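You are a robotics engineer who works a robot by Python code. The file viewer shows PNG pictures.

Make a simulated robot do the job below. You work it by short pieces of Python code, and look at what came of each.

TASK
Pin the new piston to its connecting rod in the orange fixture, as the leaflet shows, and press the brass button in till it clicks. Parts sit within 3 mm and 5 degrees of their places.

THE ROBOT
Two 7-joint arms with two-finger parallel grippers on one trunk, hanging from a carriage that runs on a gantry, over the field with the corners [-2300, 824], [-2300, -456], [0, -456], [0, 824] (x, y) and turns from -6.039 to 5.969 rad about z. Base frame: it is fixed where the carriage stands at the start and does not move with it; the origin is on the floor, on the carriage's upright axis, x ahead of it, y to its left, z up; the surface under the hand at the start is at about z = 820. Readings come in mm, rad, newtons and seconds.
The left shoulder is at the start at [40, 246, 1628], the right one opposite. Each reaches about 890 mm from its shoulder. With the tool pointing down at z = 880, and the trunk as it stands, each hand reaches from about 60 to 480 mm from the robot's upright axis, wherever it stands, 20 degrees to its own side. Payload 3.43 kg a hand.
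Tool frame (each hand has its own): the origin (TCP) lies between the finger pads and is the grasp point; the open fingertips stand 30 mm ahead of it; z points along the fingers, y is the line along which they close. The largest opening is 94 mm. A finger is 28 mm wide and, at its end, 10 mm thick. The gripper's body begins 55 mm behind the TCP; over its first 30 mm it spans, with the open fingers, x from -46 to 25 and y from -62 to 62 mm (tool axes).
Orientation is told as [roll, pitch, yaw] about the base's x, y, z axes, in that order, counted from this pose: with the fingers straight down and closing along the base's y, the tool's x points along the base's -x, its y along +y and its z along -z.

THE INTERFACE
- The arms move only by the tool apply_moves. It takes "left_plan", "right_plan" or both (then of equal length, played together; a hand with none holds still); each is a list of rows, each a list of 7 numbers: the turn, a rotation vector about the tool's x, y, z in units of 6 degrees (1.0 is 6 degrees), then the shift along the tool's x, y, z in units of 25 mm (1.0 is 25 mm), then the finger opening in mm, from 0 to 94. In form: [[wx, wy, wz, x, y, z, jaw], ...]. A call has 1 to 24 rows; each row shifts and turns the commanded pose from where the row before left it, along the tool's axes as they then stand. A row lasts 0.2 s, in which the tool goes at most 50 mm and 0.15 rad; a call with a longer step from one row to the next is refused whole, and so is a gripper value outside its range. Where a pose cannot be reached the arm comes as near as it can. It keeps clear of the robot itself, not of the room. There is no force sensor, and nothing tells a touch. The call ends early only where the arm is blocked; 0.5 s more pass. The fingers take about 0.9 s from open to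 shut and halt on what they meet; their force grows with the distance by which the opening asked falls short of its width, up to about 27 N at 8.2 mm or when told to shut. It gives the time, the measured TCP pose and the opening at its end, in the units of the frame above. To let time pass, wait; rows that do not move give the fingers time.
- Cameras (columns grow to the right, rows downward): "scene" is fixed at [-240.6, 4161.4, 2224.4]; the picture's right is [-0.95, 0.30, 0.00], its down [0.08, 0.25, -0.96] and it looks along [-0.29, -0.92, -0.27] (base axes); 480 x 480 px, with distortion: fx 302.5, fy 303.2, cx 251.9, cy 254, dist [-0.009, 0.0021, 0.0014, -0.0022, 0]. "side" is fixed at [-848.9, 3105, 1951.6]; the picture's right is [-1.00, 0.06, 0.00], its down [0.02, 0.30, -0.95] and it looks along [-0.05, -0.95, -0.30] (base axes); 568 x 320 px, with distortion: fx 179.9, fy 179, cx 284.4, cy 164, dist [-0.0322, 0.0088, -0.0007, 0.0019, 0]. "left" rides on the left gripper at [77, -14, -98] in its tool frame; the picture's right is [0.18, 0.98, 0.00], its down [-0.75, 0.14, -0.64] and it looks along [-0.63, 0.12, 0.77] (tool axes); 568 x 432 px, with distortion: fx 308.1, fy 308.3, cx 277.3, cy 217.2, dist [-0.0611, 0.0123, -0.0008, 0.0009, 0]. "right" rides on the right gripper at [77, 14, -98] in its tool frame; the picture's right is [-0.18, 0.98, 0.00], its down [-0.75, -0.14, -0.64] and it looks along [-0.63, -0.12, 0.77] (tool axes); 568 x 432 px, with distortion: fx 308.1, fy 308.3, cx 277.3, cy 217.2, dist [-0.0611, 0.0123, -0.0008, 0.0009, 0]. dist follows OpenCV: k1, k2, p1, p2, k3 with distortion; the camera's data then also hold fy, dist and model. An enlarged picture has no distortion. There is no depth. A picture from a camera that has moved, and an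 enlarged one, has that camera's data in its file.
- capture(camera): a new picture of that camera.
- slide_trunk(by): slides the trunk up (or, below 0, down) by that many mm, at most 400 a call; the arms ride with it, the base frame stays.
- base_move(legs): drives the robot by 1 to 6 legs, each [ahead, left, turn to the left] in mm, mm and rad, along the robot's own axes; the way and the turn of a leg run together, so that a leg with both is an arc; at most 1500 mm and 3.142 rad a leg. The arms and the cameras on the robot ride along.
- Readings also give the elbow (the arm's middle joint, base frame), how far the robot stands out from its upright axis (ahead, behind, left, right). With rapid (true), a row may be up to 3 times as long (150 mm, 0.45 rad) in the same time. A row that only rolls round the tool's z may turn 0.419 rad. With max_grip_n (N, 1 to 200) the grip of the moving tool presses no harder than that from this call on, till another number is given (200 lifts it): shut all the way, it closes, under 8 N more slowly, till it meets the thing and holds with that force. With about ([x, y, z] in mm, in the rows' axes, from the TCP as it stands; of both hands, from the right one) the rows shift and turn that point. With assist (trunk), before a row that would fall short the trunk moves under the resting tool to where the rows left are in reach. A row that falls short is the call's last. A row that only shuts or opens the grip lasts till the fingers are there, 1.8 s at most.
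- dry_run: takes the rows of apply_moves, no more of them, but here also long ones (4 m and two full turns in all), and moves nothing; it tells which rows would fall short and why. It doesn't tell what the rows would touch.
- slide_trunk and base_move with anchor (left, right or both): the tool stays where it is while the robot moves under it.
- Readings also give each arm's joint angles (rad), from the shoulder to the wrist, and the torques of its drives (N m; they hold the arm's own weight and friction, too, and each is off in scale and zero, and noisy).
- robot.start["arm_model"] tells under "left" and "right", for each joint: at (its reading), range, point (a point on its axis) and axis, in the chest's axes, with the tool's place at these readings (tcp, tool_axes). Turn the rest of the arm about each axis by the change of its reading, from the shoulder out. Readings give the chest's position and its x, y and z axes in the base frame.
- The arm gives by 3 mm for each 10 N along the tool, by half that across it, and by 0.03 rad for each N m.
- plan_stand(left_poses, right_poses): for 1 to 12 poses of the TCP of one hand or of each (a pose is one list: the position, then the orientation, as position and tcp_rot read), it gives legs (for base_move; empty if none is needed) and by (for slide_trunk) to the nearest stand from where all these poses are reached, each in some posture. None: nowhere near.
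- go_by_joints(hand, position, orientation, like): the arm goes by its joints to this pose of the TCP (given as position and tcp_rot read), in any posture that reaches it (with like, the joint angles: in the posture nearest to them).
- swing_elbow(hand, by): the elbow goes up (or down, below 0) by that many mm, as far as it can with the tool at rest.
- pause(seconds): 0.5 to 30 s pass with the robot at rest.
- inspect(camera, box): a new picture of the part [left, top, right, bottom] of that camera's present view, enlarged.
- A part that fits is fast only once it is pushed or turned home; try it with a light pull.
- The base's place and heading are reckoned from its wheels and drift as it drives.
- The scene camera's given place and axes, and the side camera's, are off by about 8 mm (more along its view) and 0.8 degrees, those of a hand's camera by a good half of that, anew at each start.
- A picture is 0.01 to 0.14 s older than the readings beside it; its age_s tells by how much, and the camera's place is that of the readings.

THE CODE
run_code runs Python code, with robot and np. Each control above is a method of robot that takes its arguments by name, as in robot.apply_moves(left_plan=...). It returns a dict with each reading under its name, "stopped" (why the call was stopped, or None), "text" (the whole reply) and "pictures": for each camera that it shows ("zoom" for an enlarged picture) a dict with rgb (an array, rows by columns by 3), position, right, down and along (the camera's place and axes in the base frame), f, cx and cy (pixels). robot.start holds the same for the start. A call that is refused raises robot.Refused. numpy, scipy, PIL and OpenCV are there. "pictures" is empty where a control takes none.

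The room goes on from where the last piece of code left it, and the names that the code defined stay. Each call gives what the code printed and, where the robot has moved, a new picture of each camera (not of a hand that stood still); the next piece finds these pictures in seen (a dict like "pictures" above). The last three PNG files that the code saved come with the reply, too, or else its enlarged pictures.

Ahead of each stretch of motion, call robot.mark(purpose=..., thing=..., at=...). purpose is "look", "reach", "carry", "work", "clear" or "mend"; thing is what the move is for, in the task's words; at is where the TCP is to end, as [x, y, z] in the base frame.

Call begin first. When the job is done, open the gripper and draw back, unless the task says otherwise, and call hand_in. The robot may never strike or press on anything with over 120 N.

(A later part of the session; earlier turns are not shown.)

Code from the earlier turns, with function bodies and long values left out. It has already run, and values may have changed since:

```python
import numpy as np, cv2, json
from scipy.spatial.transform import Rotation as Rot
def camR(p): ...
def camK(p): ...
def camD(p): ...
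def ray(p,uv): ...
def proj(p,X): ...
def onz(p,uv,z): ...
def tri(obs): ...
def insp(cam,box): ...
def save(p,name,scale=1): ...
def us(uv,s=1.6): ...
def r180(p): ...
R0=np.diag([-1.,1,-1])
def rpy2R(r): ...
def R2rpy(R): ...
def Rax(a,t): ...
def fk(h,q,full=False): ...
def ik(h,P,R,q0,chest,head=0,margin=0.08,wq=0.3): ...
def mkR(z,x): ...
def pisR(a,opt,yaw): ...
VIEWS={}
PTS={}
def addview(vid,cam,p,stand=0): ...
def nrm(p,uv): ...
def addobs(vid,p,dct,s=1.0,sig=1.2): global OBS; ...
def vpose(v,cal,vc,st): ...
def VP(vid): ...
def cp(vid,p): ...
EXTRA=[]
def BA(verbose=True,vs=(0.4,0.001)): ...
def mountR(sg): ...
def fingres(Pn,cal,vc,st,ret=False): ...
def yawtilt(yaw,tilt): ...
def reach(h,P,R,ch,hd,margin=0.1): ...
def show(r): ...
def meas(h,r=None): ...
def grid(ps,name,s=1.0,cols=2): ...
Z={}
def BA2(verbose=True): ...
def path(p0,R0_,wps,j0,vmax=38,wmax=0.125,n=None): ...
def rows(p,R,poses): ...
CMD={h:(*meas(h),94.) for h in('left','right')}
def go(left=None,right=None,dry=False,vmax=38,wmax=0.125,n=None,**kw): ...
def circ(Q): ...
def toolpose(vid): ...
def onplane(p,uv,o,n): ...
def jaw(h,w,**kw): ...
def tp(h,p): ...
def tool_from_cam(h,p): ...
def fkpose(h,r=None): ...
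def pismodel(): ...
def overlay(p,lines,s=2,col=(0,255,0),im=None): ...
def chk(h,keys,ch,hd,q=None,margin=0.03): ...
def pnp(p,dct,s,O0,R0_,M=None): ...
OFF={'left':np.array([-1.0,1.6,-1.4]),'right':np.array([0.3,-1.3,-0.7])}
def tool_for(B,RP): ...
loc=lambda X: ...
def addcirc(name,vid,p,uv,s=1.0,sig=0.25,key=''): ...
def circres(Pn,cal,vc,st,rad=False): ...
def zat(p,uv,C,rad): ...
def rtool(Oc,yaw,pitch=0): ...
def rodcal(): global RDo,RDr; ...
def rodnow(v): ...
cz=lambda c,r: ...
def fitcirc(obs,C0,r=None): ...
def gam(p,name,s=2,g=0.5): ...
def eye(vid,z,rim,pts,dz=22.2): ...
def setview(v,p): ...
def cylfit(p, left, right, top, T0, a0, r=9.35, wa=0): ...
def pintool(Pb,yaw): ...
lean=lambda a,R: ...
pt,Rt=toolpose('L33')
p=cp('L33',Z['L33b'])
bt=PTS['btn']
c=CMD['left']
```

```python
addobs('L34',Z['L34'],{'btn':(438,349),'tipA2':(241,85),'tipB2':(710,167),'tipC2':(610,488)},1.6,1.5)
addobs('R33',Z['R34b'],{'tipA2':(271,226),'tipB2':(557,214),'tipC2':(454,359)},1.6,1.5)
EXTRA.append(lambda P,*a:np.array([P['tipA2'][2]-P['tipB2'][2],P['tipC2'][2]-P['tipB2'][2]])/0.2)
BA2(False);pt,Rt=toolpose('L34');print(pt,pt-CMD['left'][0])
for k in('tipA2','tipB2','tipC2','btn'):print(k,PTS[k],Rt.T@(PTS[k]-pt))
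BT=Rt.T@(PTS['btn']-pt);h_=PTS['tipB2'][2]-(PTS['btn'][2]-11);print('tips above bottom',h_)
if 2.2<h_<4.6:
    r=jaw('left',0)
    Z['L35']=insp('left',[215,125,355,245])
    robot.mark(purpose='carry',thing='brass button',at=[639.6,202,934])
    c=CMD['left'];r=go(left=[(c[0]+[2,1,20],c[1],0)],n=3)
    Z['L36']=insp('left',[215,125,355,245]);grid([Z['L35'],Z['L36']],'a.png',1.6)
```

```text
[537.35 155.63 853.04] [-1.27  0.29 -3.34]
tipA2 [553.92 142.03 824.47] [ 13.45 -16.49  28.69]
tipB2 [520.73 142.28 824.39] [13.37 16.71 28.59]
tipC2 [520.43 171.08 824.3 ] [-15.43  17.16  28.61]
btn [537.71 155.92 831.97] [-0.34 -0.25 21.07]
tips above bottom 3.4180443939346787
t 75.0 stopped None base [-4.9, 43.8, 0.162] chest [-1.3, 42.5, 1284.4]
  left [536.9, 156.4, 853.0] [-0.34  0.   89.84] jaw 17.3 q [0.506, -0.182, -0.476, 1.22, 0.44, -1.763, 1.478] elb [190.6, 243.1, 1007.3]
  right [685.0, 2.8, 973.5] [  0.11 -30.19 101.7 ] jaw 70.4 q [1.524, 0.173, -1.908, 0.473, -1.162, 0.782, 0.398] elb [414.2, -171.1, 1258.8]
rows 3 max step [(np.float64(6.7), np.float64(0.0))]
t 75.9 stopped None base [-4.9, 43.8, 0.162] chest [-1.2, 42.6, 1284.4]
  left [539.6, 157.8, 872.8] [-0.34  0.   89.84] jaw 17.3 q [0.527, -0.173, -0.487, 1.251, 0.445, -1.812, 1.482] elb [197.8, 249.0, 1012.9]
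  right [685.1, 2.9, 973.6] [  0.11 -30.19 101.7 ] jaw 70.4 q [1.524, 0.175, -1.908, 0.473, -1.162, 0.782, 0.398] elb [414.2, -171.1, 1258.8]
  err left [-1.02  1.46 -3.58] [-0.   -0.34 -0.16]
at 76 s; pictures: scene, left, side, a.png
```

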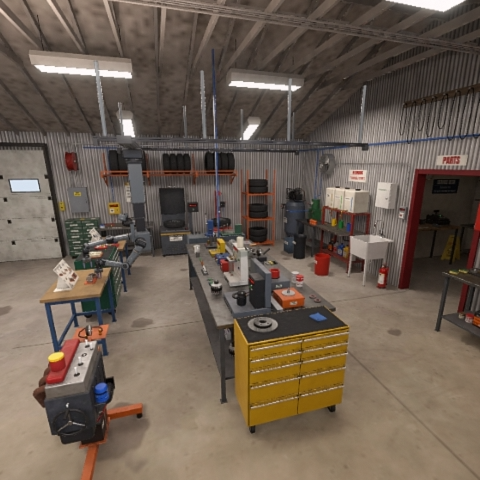

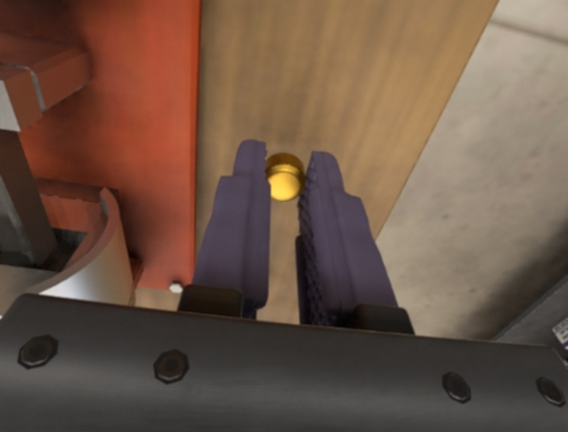

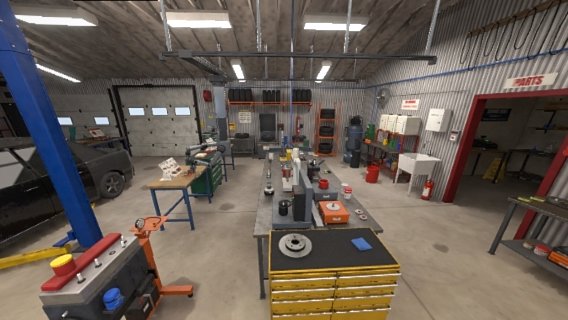

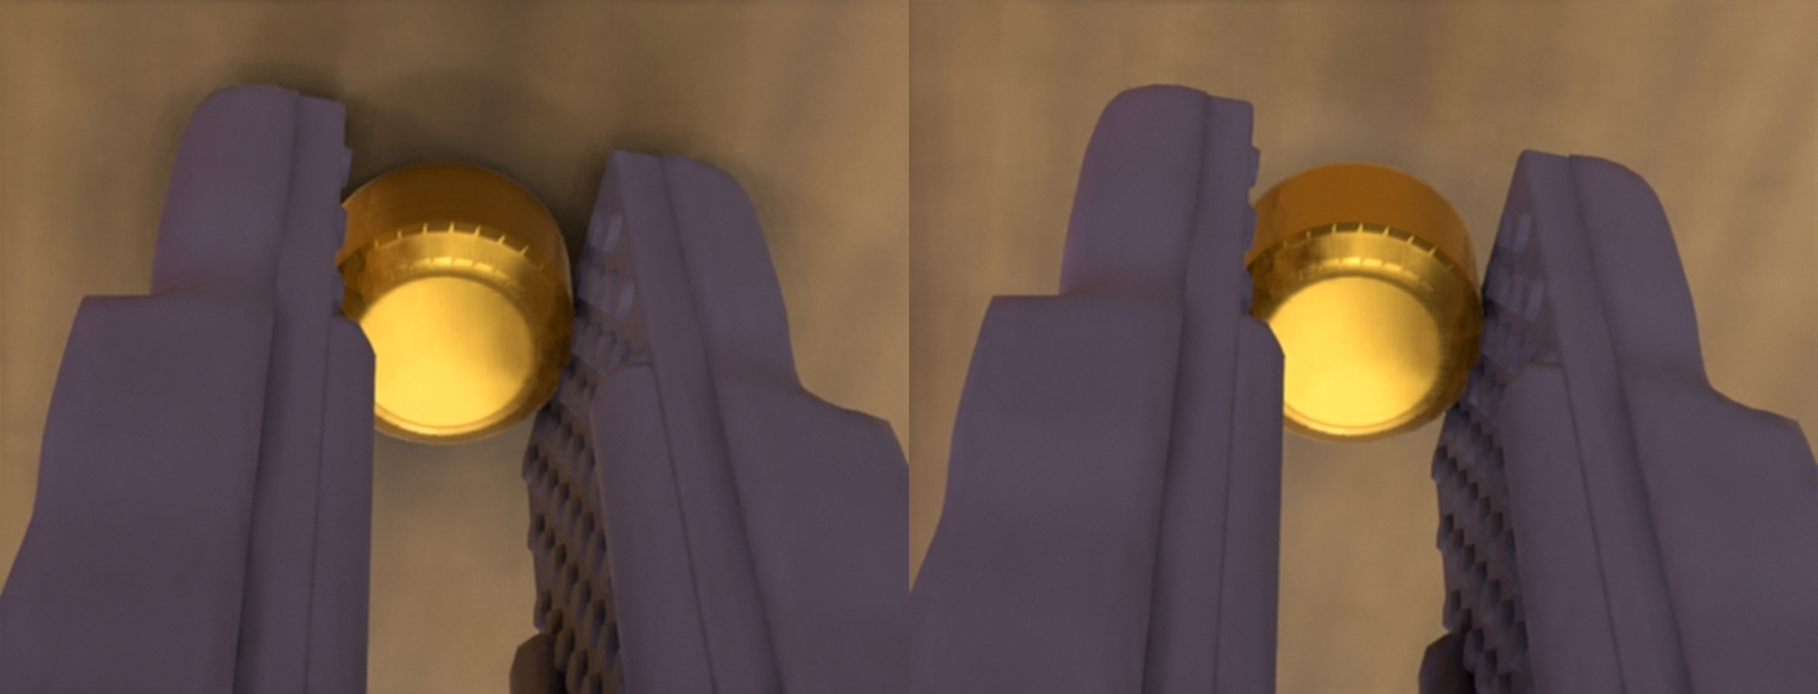

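```python
OFF['left']=np.array([-1.2,0.6,-3.3]);BB=np.array([-0.35,0.1,32.07]);BORE=np.array([639.6,203.35,PTS['flatF1'][2]])
Rb=CMD['left'][1];tb=BORE+[0,0,8]-Rb@BB-OFF['left']
W=[(np.array([562,170,938.]),Rb,0),(np.array([605,190,958.]),Rb,0),(tb,Rb,0)]
r=go(left=W,dry=True,vmax=22)
if 'every row' in r['text']:
    r=go(left=W,vmax=22)
    Z['L37']=insp('left',[195,85,385,245]);setview('L37',Z['L37']);Z['R37']=insp('right',[250,170,340,245]);setview('R37',Z['R37']);save(Z['L37'],'a.png',2);save(Z['R37'],'b.png',2)
```

```text
rows 10 max step [(np.float64(20.6), np.float64(0.0))]
every row is in reach
rows 10 max step [(np.float64(20.6), np.float64(0.0))]
t 78.3 stopped None base [-4.9, 43.8, 0.162] chest [-1.1, 42.6, 1284.4]
  left [639.9, 204.5, 944.1] [-0.06  0.06 89.84] jaw 17.3 q [0.899, -0.241, -0.264, 0.817, 0.363, -1.747, 1.405] elb [283.2, 245.2, 1107.2]
  right [685.3, 2.9, 973.6] [  0.11 -30.19 101.7 ] jaw 70.4 q [1.524, 0.175, -1.908, 0.473, -1.162, 0.782, 0.398] elb [414.2, -171.1, 1258.8]
  err left [-1.    2.1  -3.57] [-0.06 -0.06 -0.16]
at 78 s; pictures: scene, left, side, a.png, b.png
```

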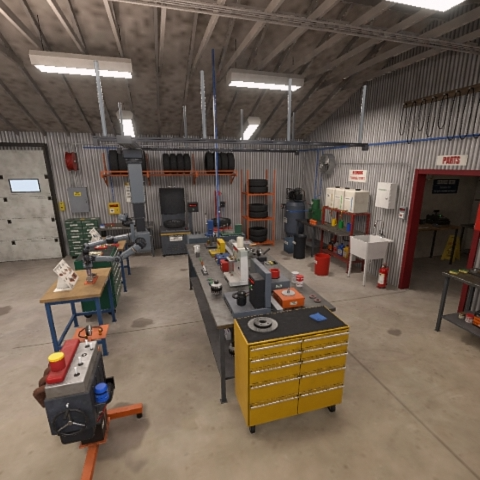

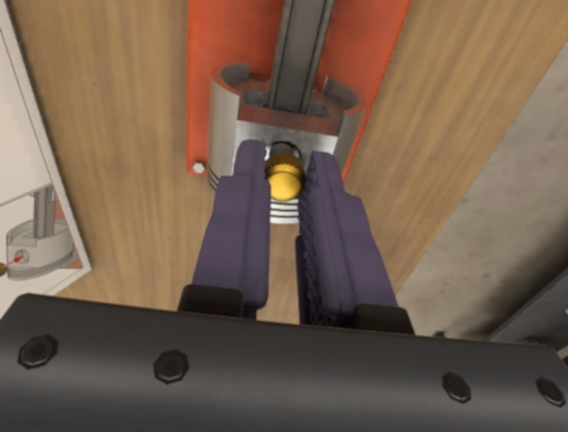

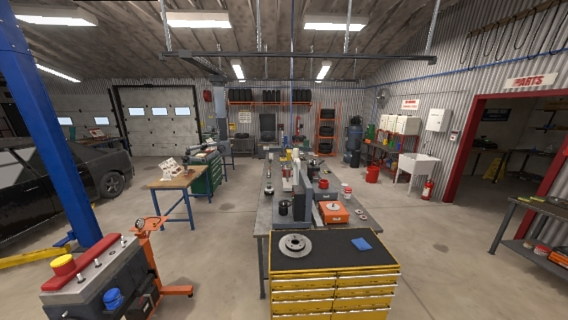

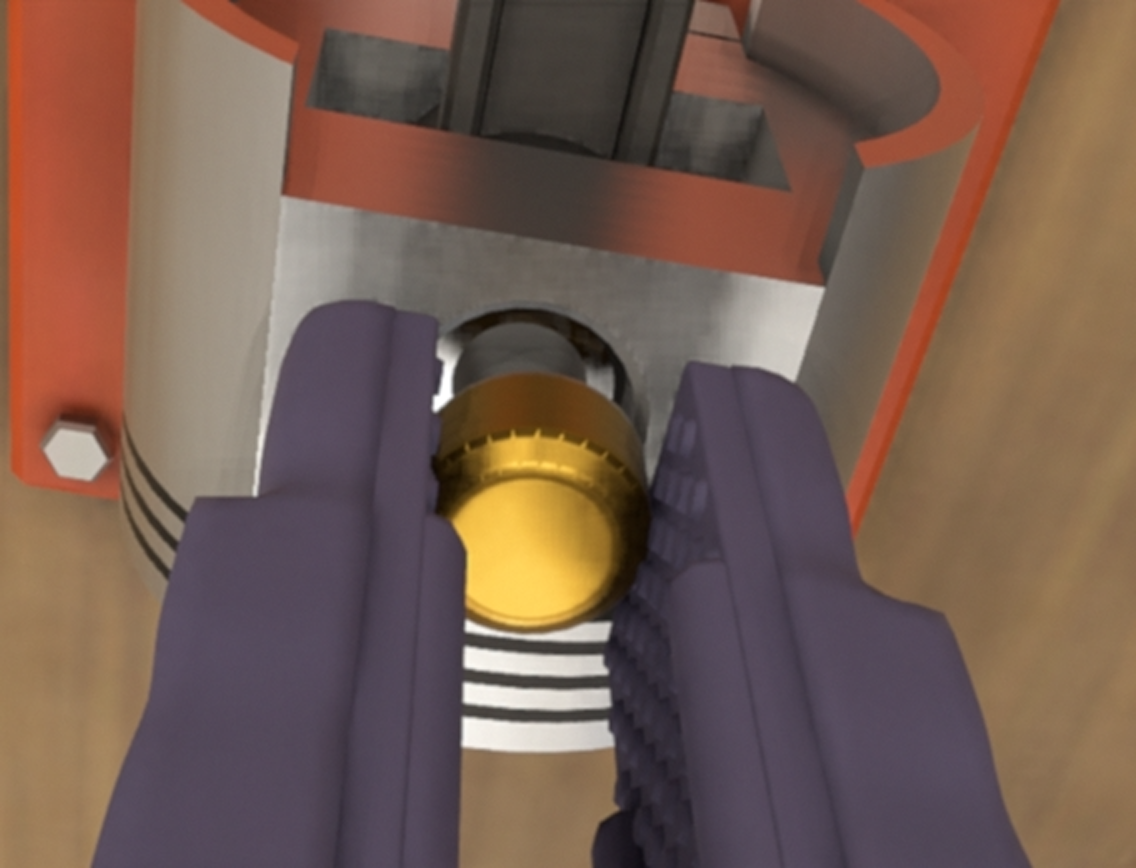

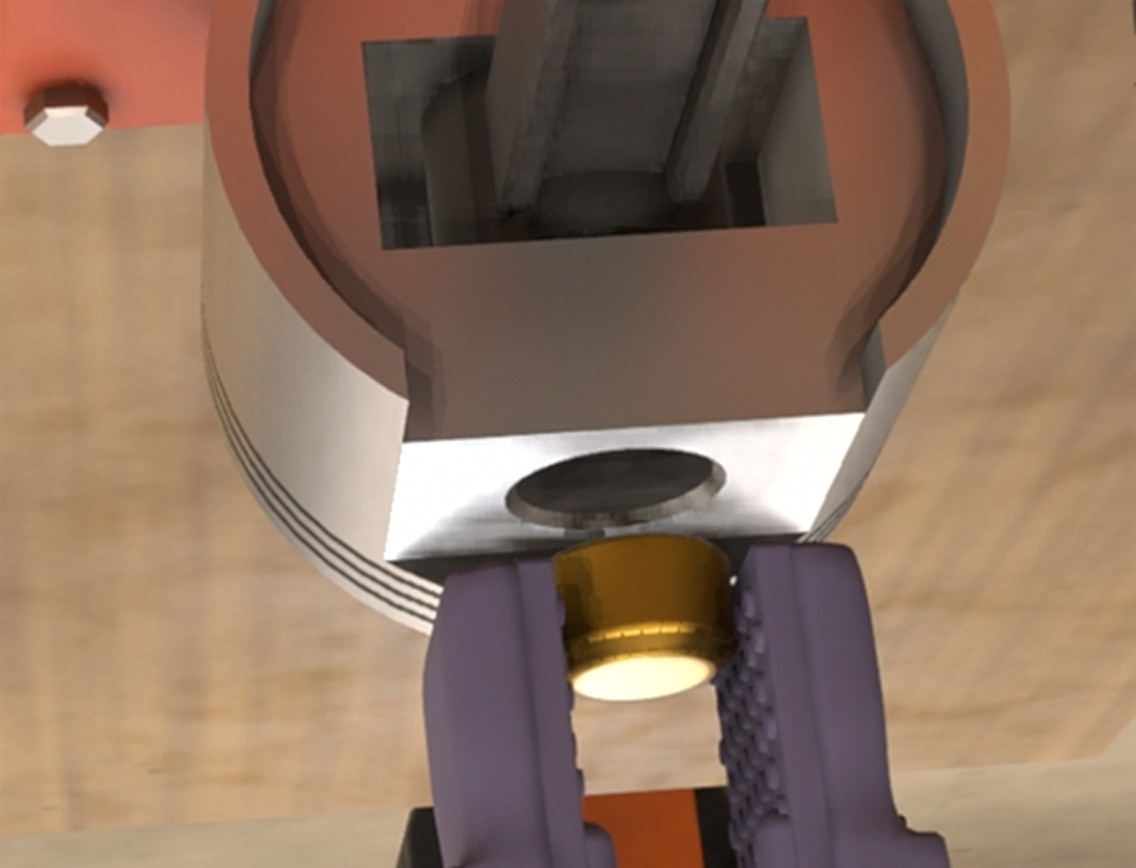

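```python
addobs('L37',Z['L37'],{'pF':(281,195),'pN':(826,286),'sF':(307,107),'sN':(793,191),'boltFR':(74,453),'b37':(535,548),'tA37':(437,317),'tB37':(690,362)},2,1.0)
addobs('R33',Z['R37'],{'pF':(402,443),'pN':(864,412),'sF':(382,250),'sN':(836,222),'b37':(643,677),'tA37':(553,558),'tB37':(751,546)},2,1.2);VIEWS.pop('R37')
EXTRA.append(lambda P,*a:np.r_[P['pF']-P['flatF1'],P['pN']-P['flatN1']]/0.4)
BA2(False);pt,Rt=toolpose('L37');print(pt-CMD['left'][0],np.degrees(Rot.from_matrix(Rt@R0.T).as_euler('xyz')))
for k in('pF','pN','sF','sN','b37','tA37','tB37'):print(k,PTS[k],Rt.T@(PTS[k]-pt))
zf=(PTS['pF'][2]+PTS['pN'][2])/2
bc,br,be=circ(onz(cp('R33',Z['R37']),us([(504,500),(630,448),(726,478),(590,528),(550,462),(690,454),(540,523),(690,508)],2),zf));print(bc,br,(PTS['pF']+PTS['pN'])/2+[0,15.95,0])
print('button top - bore',PTS['b37']-[*bc,zf],pt+Rt@[-0.35,0.1,21.07]-[*bc,zf])
```

```text
[-1.5   0.75 -2.79] [-0.15  0.11 89.94]
pF [661.86 187.46 904.28] [ 15.59 -22.37  40.69]
pN [617.97 187.04 904.28] [16.06 21.52 40.57]
sF [661.75 187.56 884.4 ] [ 15.46 -22.21  60.56]
sN [617.95 187.05 884.53] [16.01 21.59 60.32]
b37 [638.95 203.5  923.64] [-0.38  0.5  21.23]
tA37 [648.76 189.82 915.77] [13.27 -9.3  29.16]
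tB37 [629.59 189.94 915.85] [13.17  9.87 29.02]
[639.76 203.26] 10.810892908771208 [639.91 203.2  904.28]
button top - bore [-0.81  0.24 19.36] [-0.4   0.21 19.53]
at 78 s; pictures: none, as the robot has not moved
```

```python
c=CMD['left'];r=go(left=[(c[0]+[0.75,-0.25,-3.5],c[1],0),(c[0]+[0.75,-0.25,-7.3],c[1],0)],n=3);print(r['left_joint torques'])
Z['L38']=insp('left',[195,85,385,245]);setview('L38',Z['L38']);Z['R38']=insp('right',[250,170,340,245]);save(Z['L38'],'a.png',2);save(Z['R38'],'b.png',2)
```

```text
rows 3 max step [(np.float64(2.5), np.float64(0.0))]
t 79.1 stopped None base [-4.9, 43.8, 0.162] chest [-1.2, 42.5, 1284.4]
  left [640.9, 204.4, 937.3] [-0.06  0.06 89.84] jaw 17.3 q [0.901, -0.246, -0.255, 0.792, 0.358, -1.723, 1.405] elb [285.0, 243.7, 1108.0]
  right [685.1, 2.8, 973.6] [  0.11 -30.19 101.7 ] jaw 70.4 q [1.524, 0.173, -1.908, 0.473, -1.162, 0.782, 0.398] elb [414.2, -171.1, 1258.8]
  err left [-0.75  2.25 -3.07] [-0.06 -0.06 -0.16]
[22.69, -4.63, -1.4, 8.43, 0.08, 0.26, -0.02]
at 79 s; pictures: scene, left, side, a.png, b.png
```

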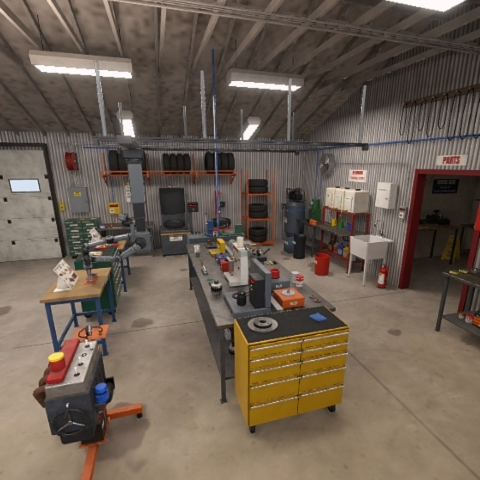

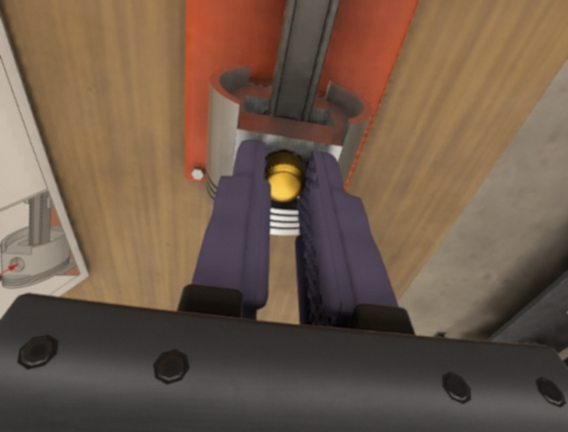

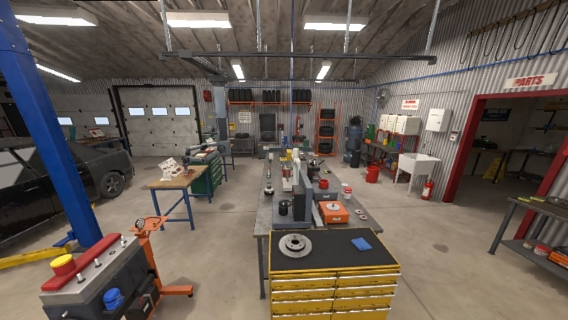

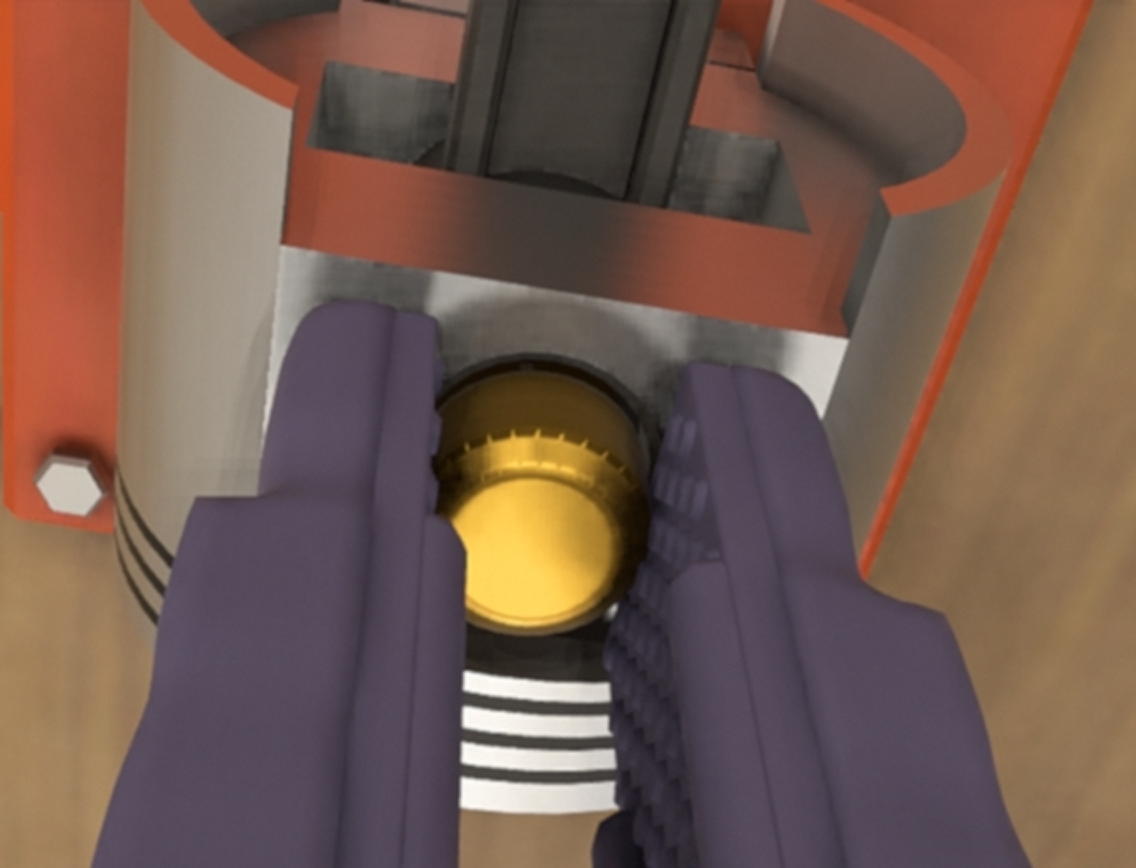

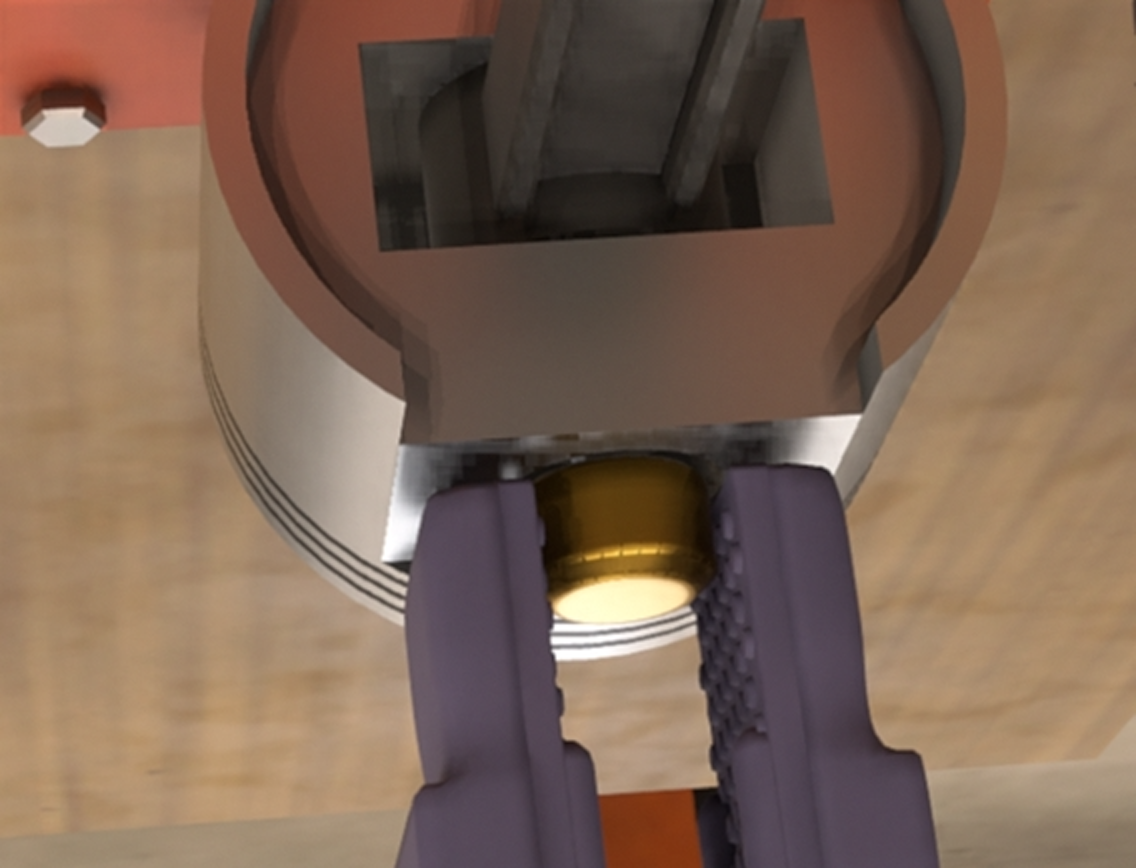

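```python
setview('R38',Z['R38'])
addobs('L38',Z['L38'],{'pF':(280,244),'pN':(849,338),'sF':(307,148),'sN':(811,233),'boltFR':(69,486),'b38':(535,548),'tA38':(437,317),'tB38':(690,362)},2,1.0)
addobs('R38',Z['R38'],{'pF':(399,445),'pN':(861,414),'sF':(379,251),'sN':(833,223),'boltFR':(63,128),'b38':(622,600),'tA38':(533,481),'tB38':(731,467)},2,1.2)
BA2(False);pt,Rt=toolpose('L38');print(pt-CMD['left'][0])
BC=(PTS['pF']+PTS['pN'])/2+[-0.15,16.0,0]
e1=PTS['b38']-BC;e2=pt+Rt@[-0.35,0.3,21.15]-BC;print(e1,e2,PTS['tA38']-BC,PTS['tB38']-BC)
e=(e1+e2)/2;tip=(PTS['tA38'][2]+PTS['tB38'][2])/2-BC[2]
if np.linalg.norm(e[:2])<1.2:
    robot.mark(purpose='work',thing='brass button',at=[639.8,203,933])
    c=CMD['left'];dxy=np.r_[-e[:2],0];ps=[c[0]+dxy+[0,0,-z*(tip-0.3)] for z in(0.2,0.55,0.85,1.0)]
    r=show(robot.apply_moves(left_plan=rows(c[0],c[1],[(p,c[1],0) for p in ps])));CMD['left']=(ps[-1],c[1],0.);print(r['left_joint torques'],meas('left')[0]-ps[-1])
    Z['L39']=insp('left',[195,85,385,245]);Z['R39']=insp('right',[250,170,340,245]);save(Z['L39'],'a.png',2);save(Z['R39'],'b.png',2)
```

```text
[-1.47  0.54 -3.23]
[ 0.02 -0.23 11.53] [ 0.2  -0.3  11.65] [  9.82 -14.02   3.84] [ -9.45 -13.72   3.61]
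t 79.9 stopped None base [-4.9, 43.9, 0.162] chest [-1.2, 42.9, 1284.5]
  left [639.8, 204.0, 935.2] [-0.17 -0.06 89.95] jaw 17.3 q [0.899, -0.248, -0.257, 0.789, 0.36, -1.716, 1.405] elb [284.4, 242.2, 1105.2]
  right [685.1, 3.3, 973.6] [  0.11 -30.19 101.7 ] jaw 70.4 q [1.524, 0.173, -1.908, 0.473, -1.162, 0.782, 0.398] elb [414.2, -171.1, 1258.8]
[20.6, -5.56, -1.2, 6.83, -0.05, 0.61, -0.02] [-1.74  1.59 -1.74]
at 80 s; pictures: scene, side, a.png, b.png
```

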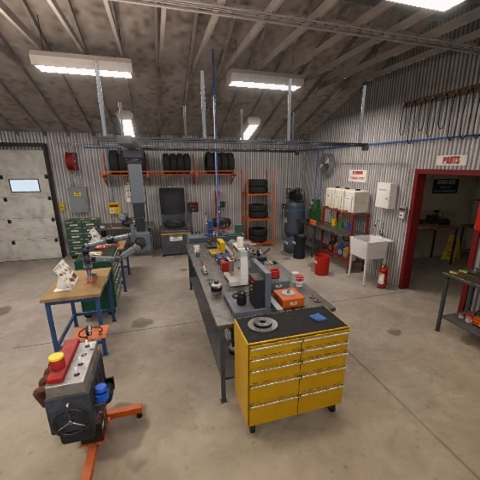

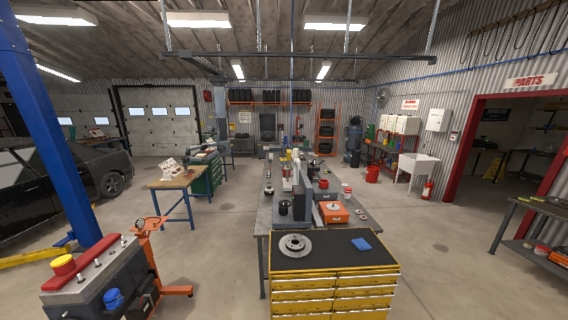

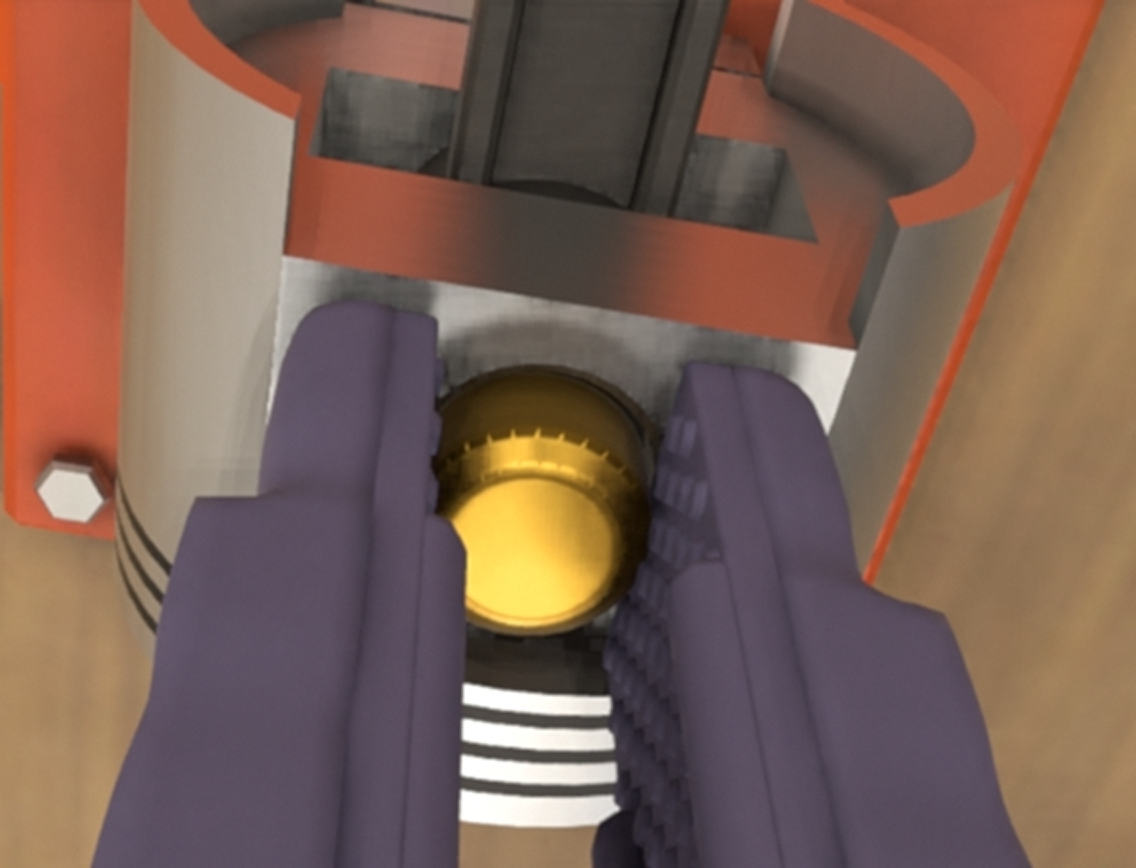

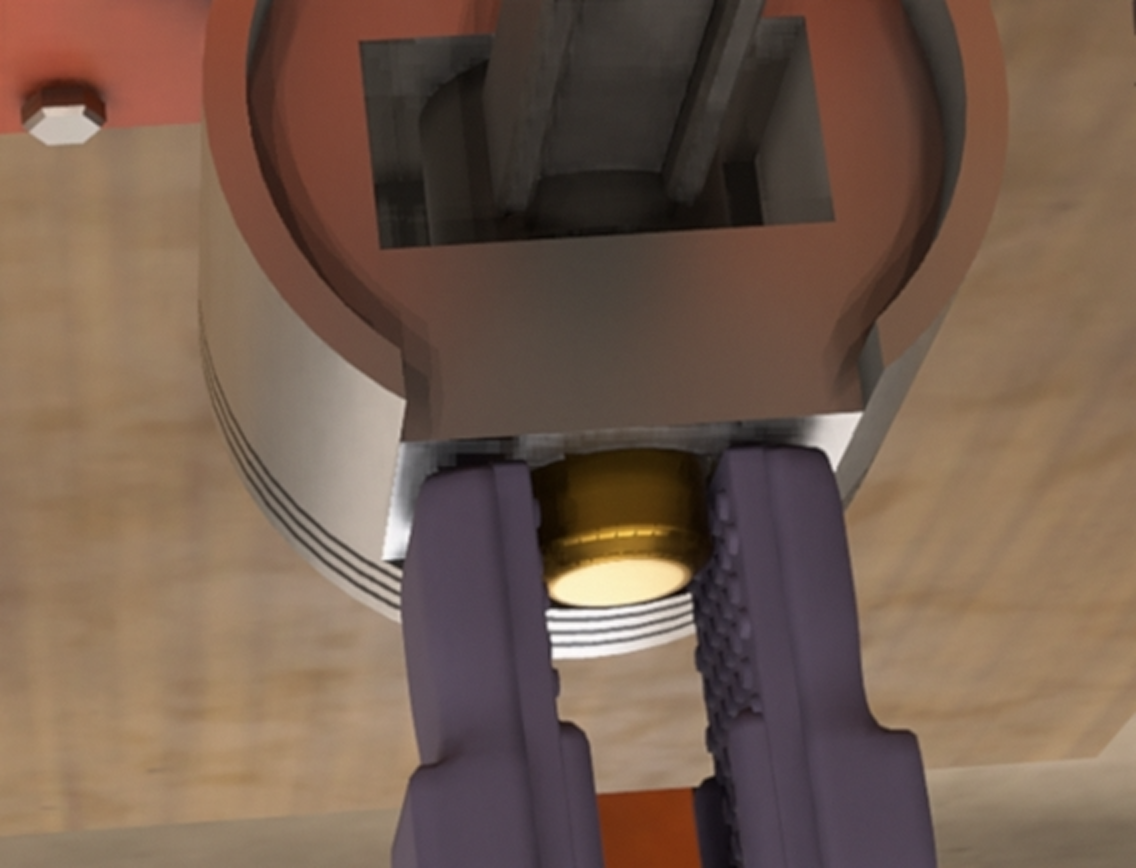

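```python
c=CMD['left'];ps=[c[0]+[-0.3,0,-z] for z in(1.5,3,4.2)]
r=show(robot.apply_moves(left_plan=rows(c[0],c[1],[(p,c[1],0) for p in ps])));CMD['left']=(ps[-1],c[1],0.);print(r['left_joint torques'],meas('left')[0]-ps[-1])
Z['L40']=insp('left',[195,85,385,245]);Z['R40']=insp('right',[250,170,340,245]);save(Z['L40'],'a.png',2);save(Z['R40'],'b.png',2)
```

```text
t 80.8 stopped None base [-4.9, 43.8, 0.162] chest [-1.3, 42.7, 1284.6]
  left [639.2, 203.9, 933.9] [ 0.06 -0.06 89.84] jaw 17.3 q [0.899, -0.248, -0.255, 0.784, 0.36, -1.716, 1.405] elb [284.4, 242.2, 1105.2]
  right [685.0, 3.1, 973.5] [  0.11 -30.19 101.7 ] jaw 70.4 q [1.524, 0.173, -1.908, 0.473, -1.162, 0.782, 0.398] elb [414.2, -171.1, 1258.8]
[18.7, -4.06, -1.0, 5.59, -0.13, 0.99, 0.01] [-2.04  1.49  1.16]
at 81 s; pictures: scene, side, a.png, b.png
```

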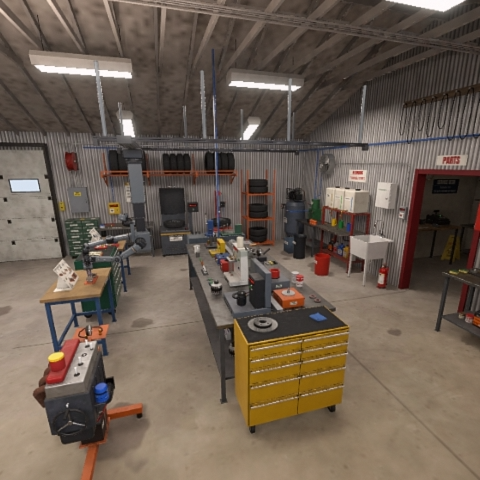

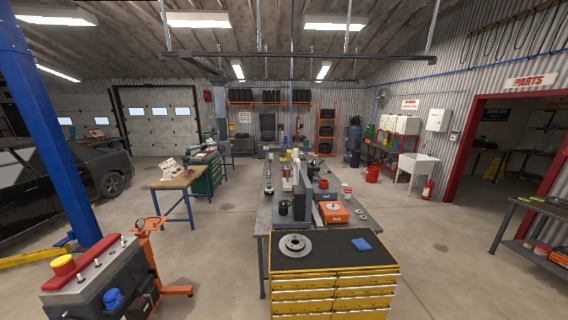

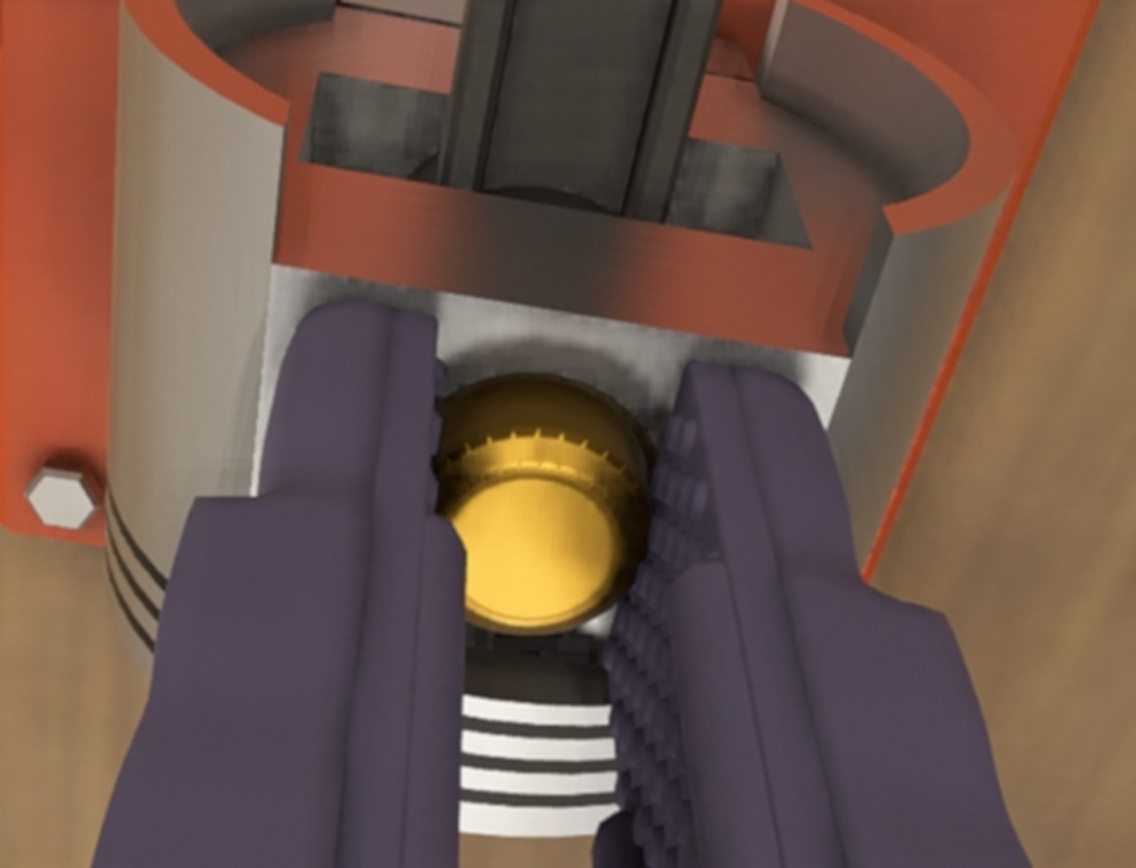

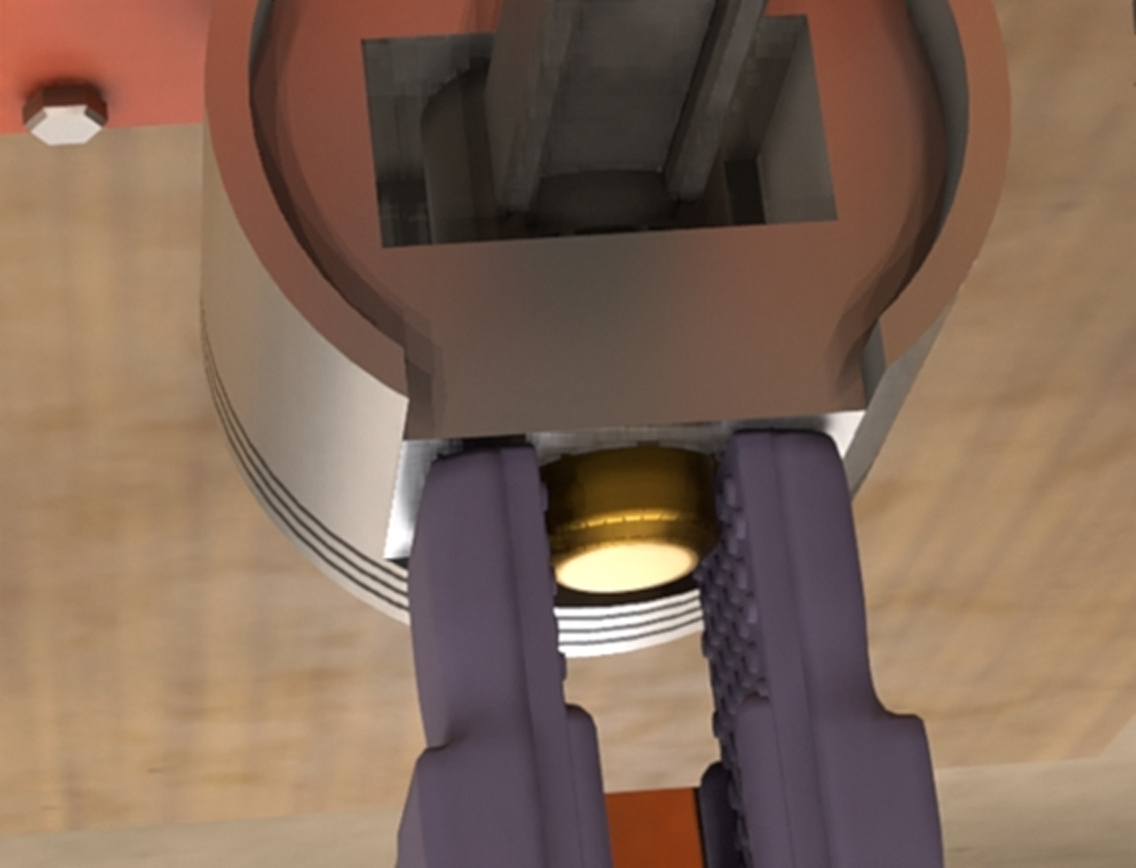

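```python
c=CMD['left'];p1=c[0]+[0,0,3.6];p2=p1+[0,-0.5,6];p3=p1+[0,-1.5,12.5]
r=show(robot.apply_moves(left_plan=rows(c[0],c[1],[(p1,c[1],0),(p1,c[1],26),(p2,c[1],26),(p3,c[1],26)])));CMD['left']=(p3,c[1],26.);print(r['left_joint torques'],meas('left')[0]-p3)
Z['L41']=insp('left',[195,85,385,245]);Z['R41']=insp('right',[250,170,340,245]);save(Z['L41'],'a.png',2);save(Z['R41'],'b.png',2)
```

```text
t 82.2 stopped None base [-4.9, 43.8, 0.162] chest [-1.1, 42.5, 1284.4]
  left [640.4, 201.5, 947.5] [-0.06 -0.06 89.84] jaw 26.3 q [0.908, -0.246, -0.267, 0.81, 0.367, -1.749, 1.405] elb [286.8, 247.5, 1108.4]
  right [685.2, 2.8, 973.7] [  0.11 -30.19 101.7 ] jaw 70.4 q [1.524, 0.175, -1.908, 0.473, -1.162, 0.782, 0.398] elb [414.2, -171.1, 1258.8]
[23.21, -4.5, -1.28, 7.92, 0.0, 0.22, -0.01] [-0.84  0.59 -1.34]
at 82 s; pictures: scene, left, side, a.png, b.png
```

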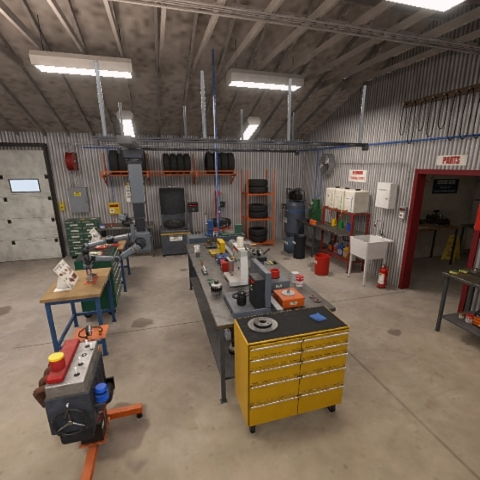

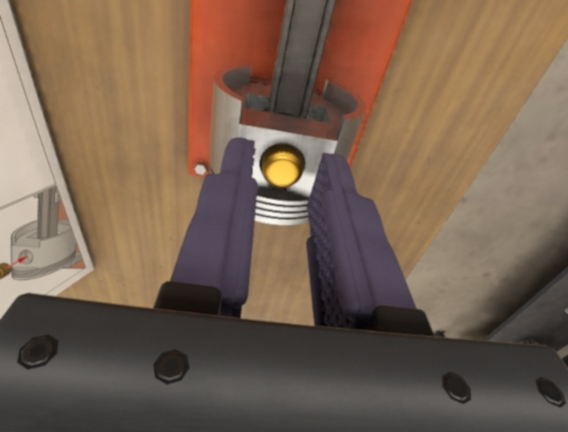

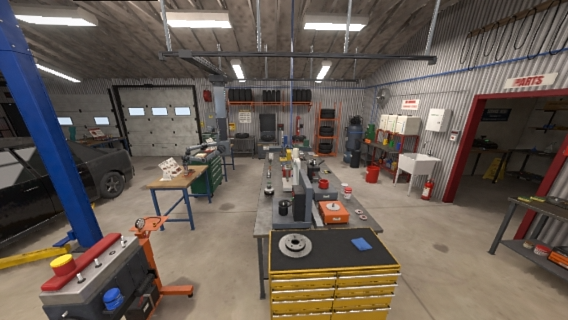

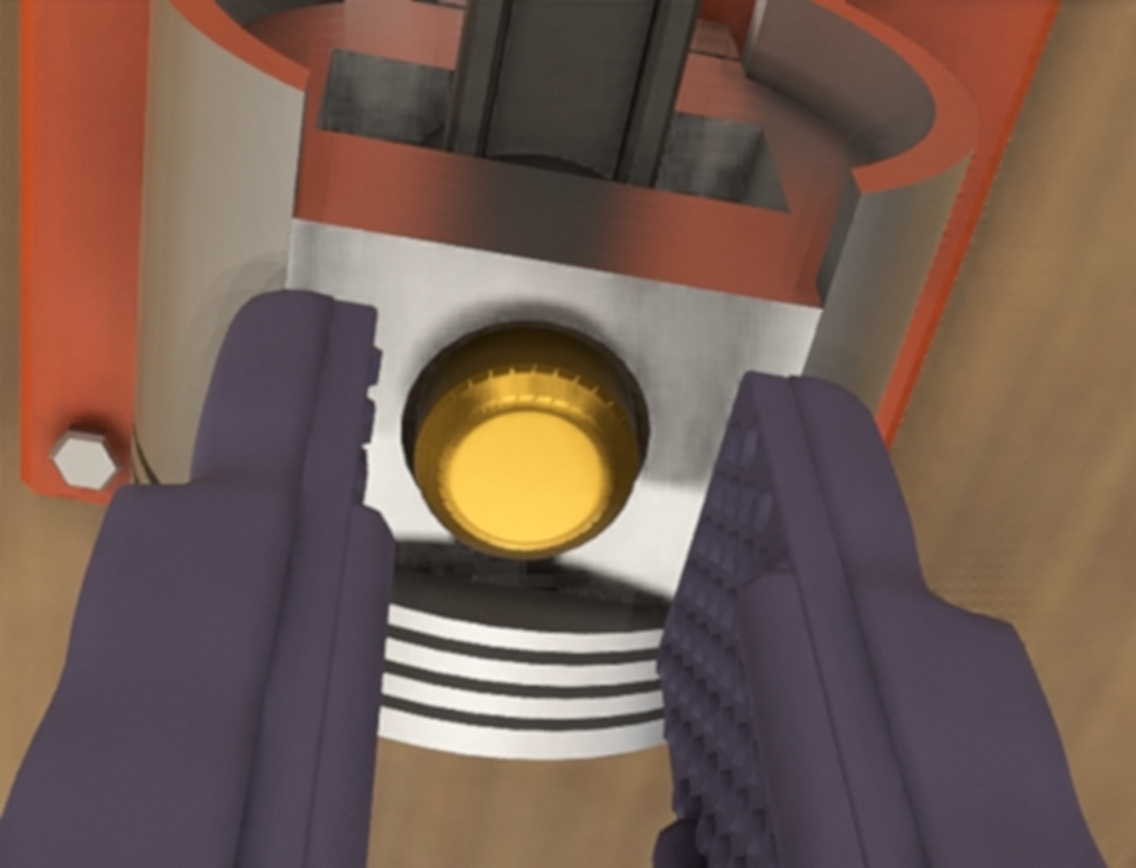

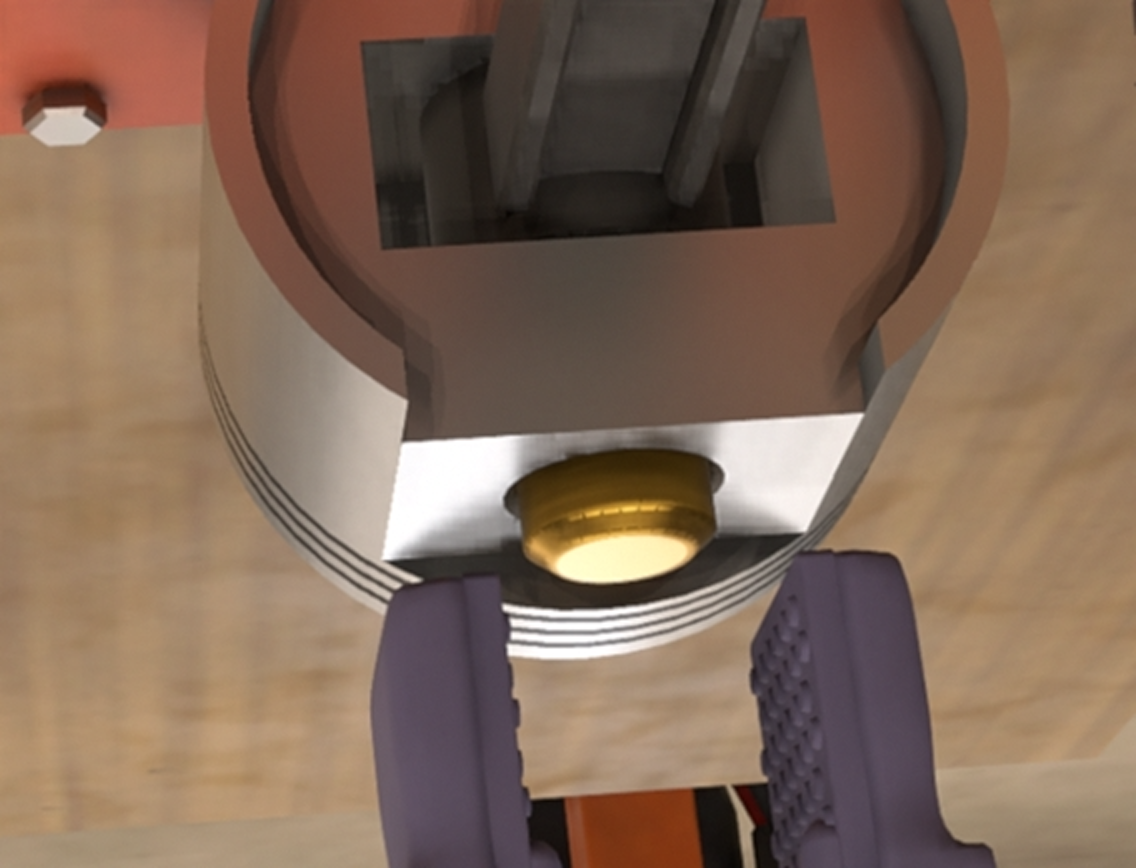

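```python
setview('L41',Z['L41']);setview('R41',Z['R41'])
addobs('L41',Z['L41'],{'pF':(292,217),'pN':(822,307),'sF':(317,129),'sN':(790,212),'boltFR':(84,461),'b41':(526,478),'tA41':(377,308),'tB41':(749,371)},2,1.0)
addobs('R41',Z['R41'],{'pF':(401,443),'pN':(863,412),'sF':(381,250),'sN':(835,222),'boltFR':(64,127),'b41':(625,558),'tA41':(498,574),'tB41':(802,551)},2,1.2)
BA2(False);BC=(PTS['pF']+PTS['pN'])/2+[-0.15,16.0,0]
print('button',PTS['b41']-BC,'tips',PTS['tA41']-BC,PTS['tB41']-BC)
gap=(PTS['tA41'][2]+PTS['tB41'][2])/2-PTS['b41'][2];print(gap)
robot.mark(purpose='work',thing='brass button',at=[639.8,202,939])
c=CMD['left'];ps=[c[0]+[0,0,-z] for z in(0,2.5,4.5,6.5,8.5,10.5,12.5,14)]
r=show(robot.apply_moves(left_plan=rows(c[0],c[1],[(p,c[1],0) for p in ps])));CMD['left']=(ps[-1],c[1],0.);print(r['left_joint torques'],meas('left')[0]-ps[-1])
Z['R42']=insp('right',[250,170,340,245]);save(Z['R42'],'b.png',2)
```

```text
button [-0.04  0.17  7.23] tips [ 14.47 -15.97  13.63] [-14.14 -15.82  13.33]
6.246210493935905
t 84.7 stopped None base [-4.9, 43.8, 0.162] chest [-1.1, 42.9, 1284.6]
  left [638.5, 202.9, 939.7] [ 0.06  0.   89.95] jaw 0.3 q [0.906, -0.25, -0.262, 0.789, 0.365, -1.73, 1.403] elb [282.8, 244.9, 1106.0]
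  right [685.2, 3.4, 973.4] [  0.11 -30.19 101.7 ] jaw 70.4 q [1.524, 0.173, -1.908, 0.473, -1.162, 0.782, 0.398] elb [414.2, -171.1, 1258.8]
[15.04, -3.4, -1.06, 2.99, -0.14, 1.66, 0.01] [-2.74  1.99  4.86]
at 85 s; pictures: scene, left, side, b.png
```

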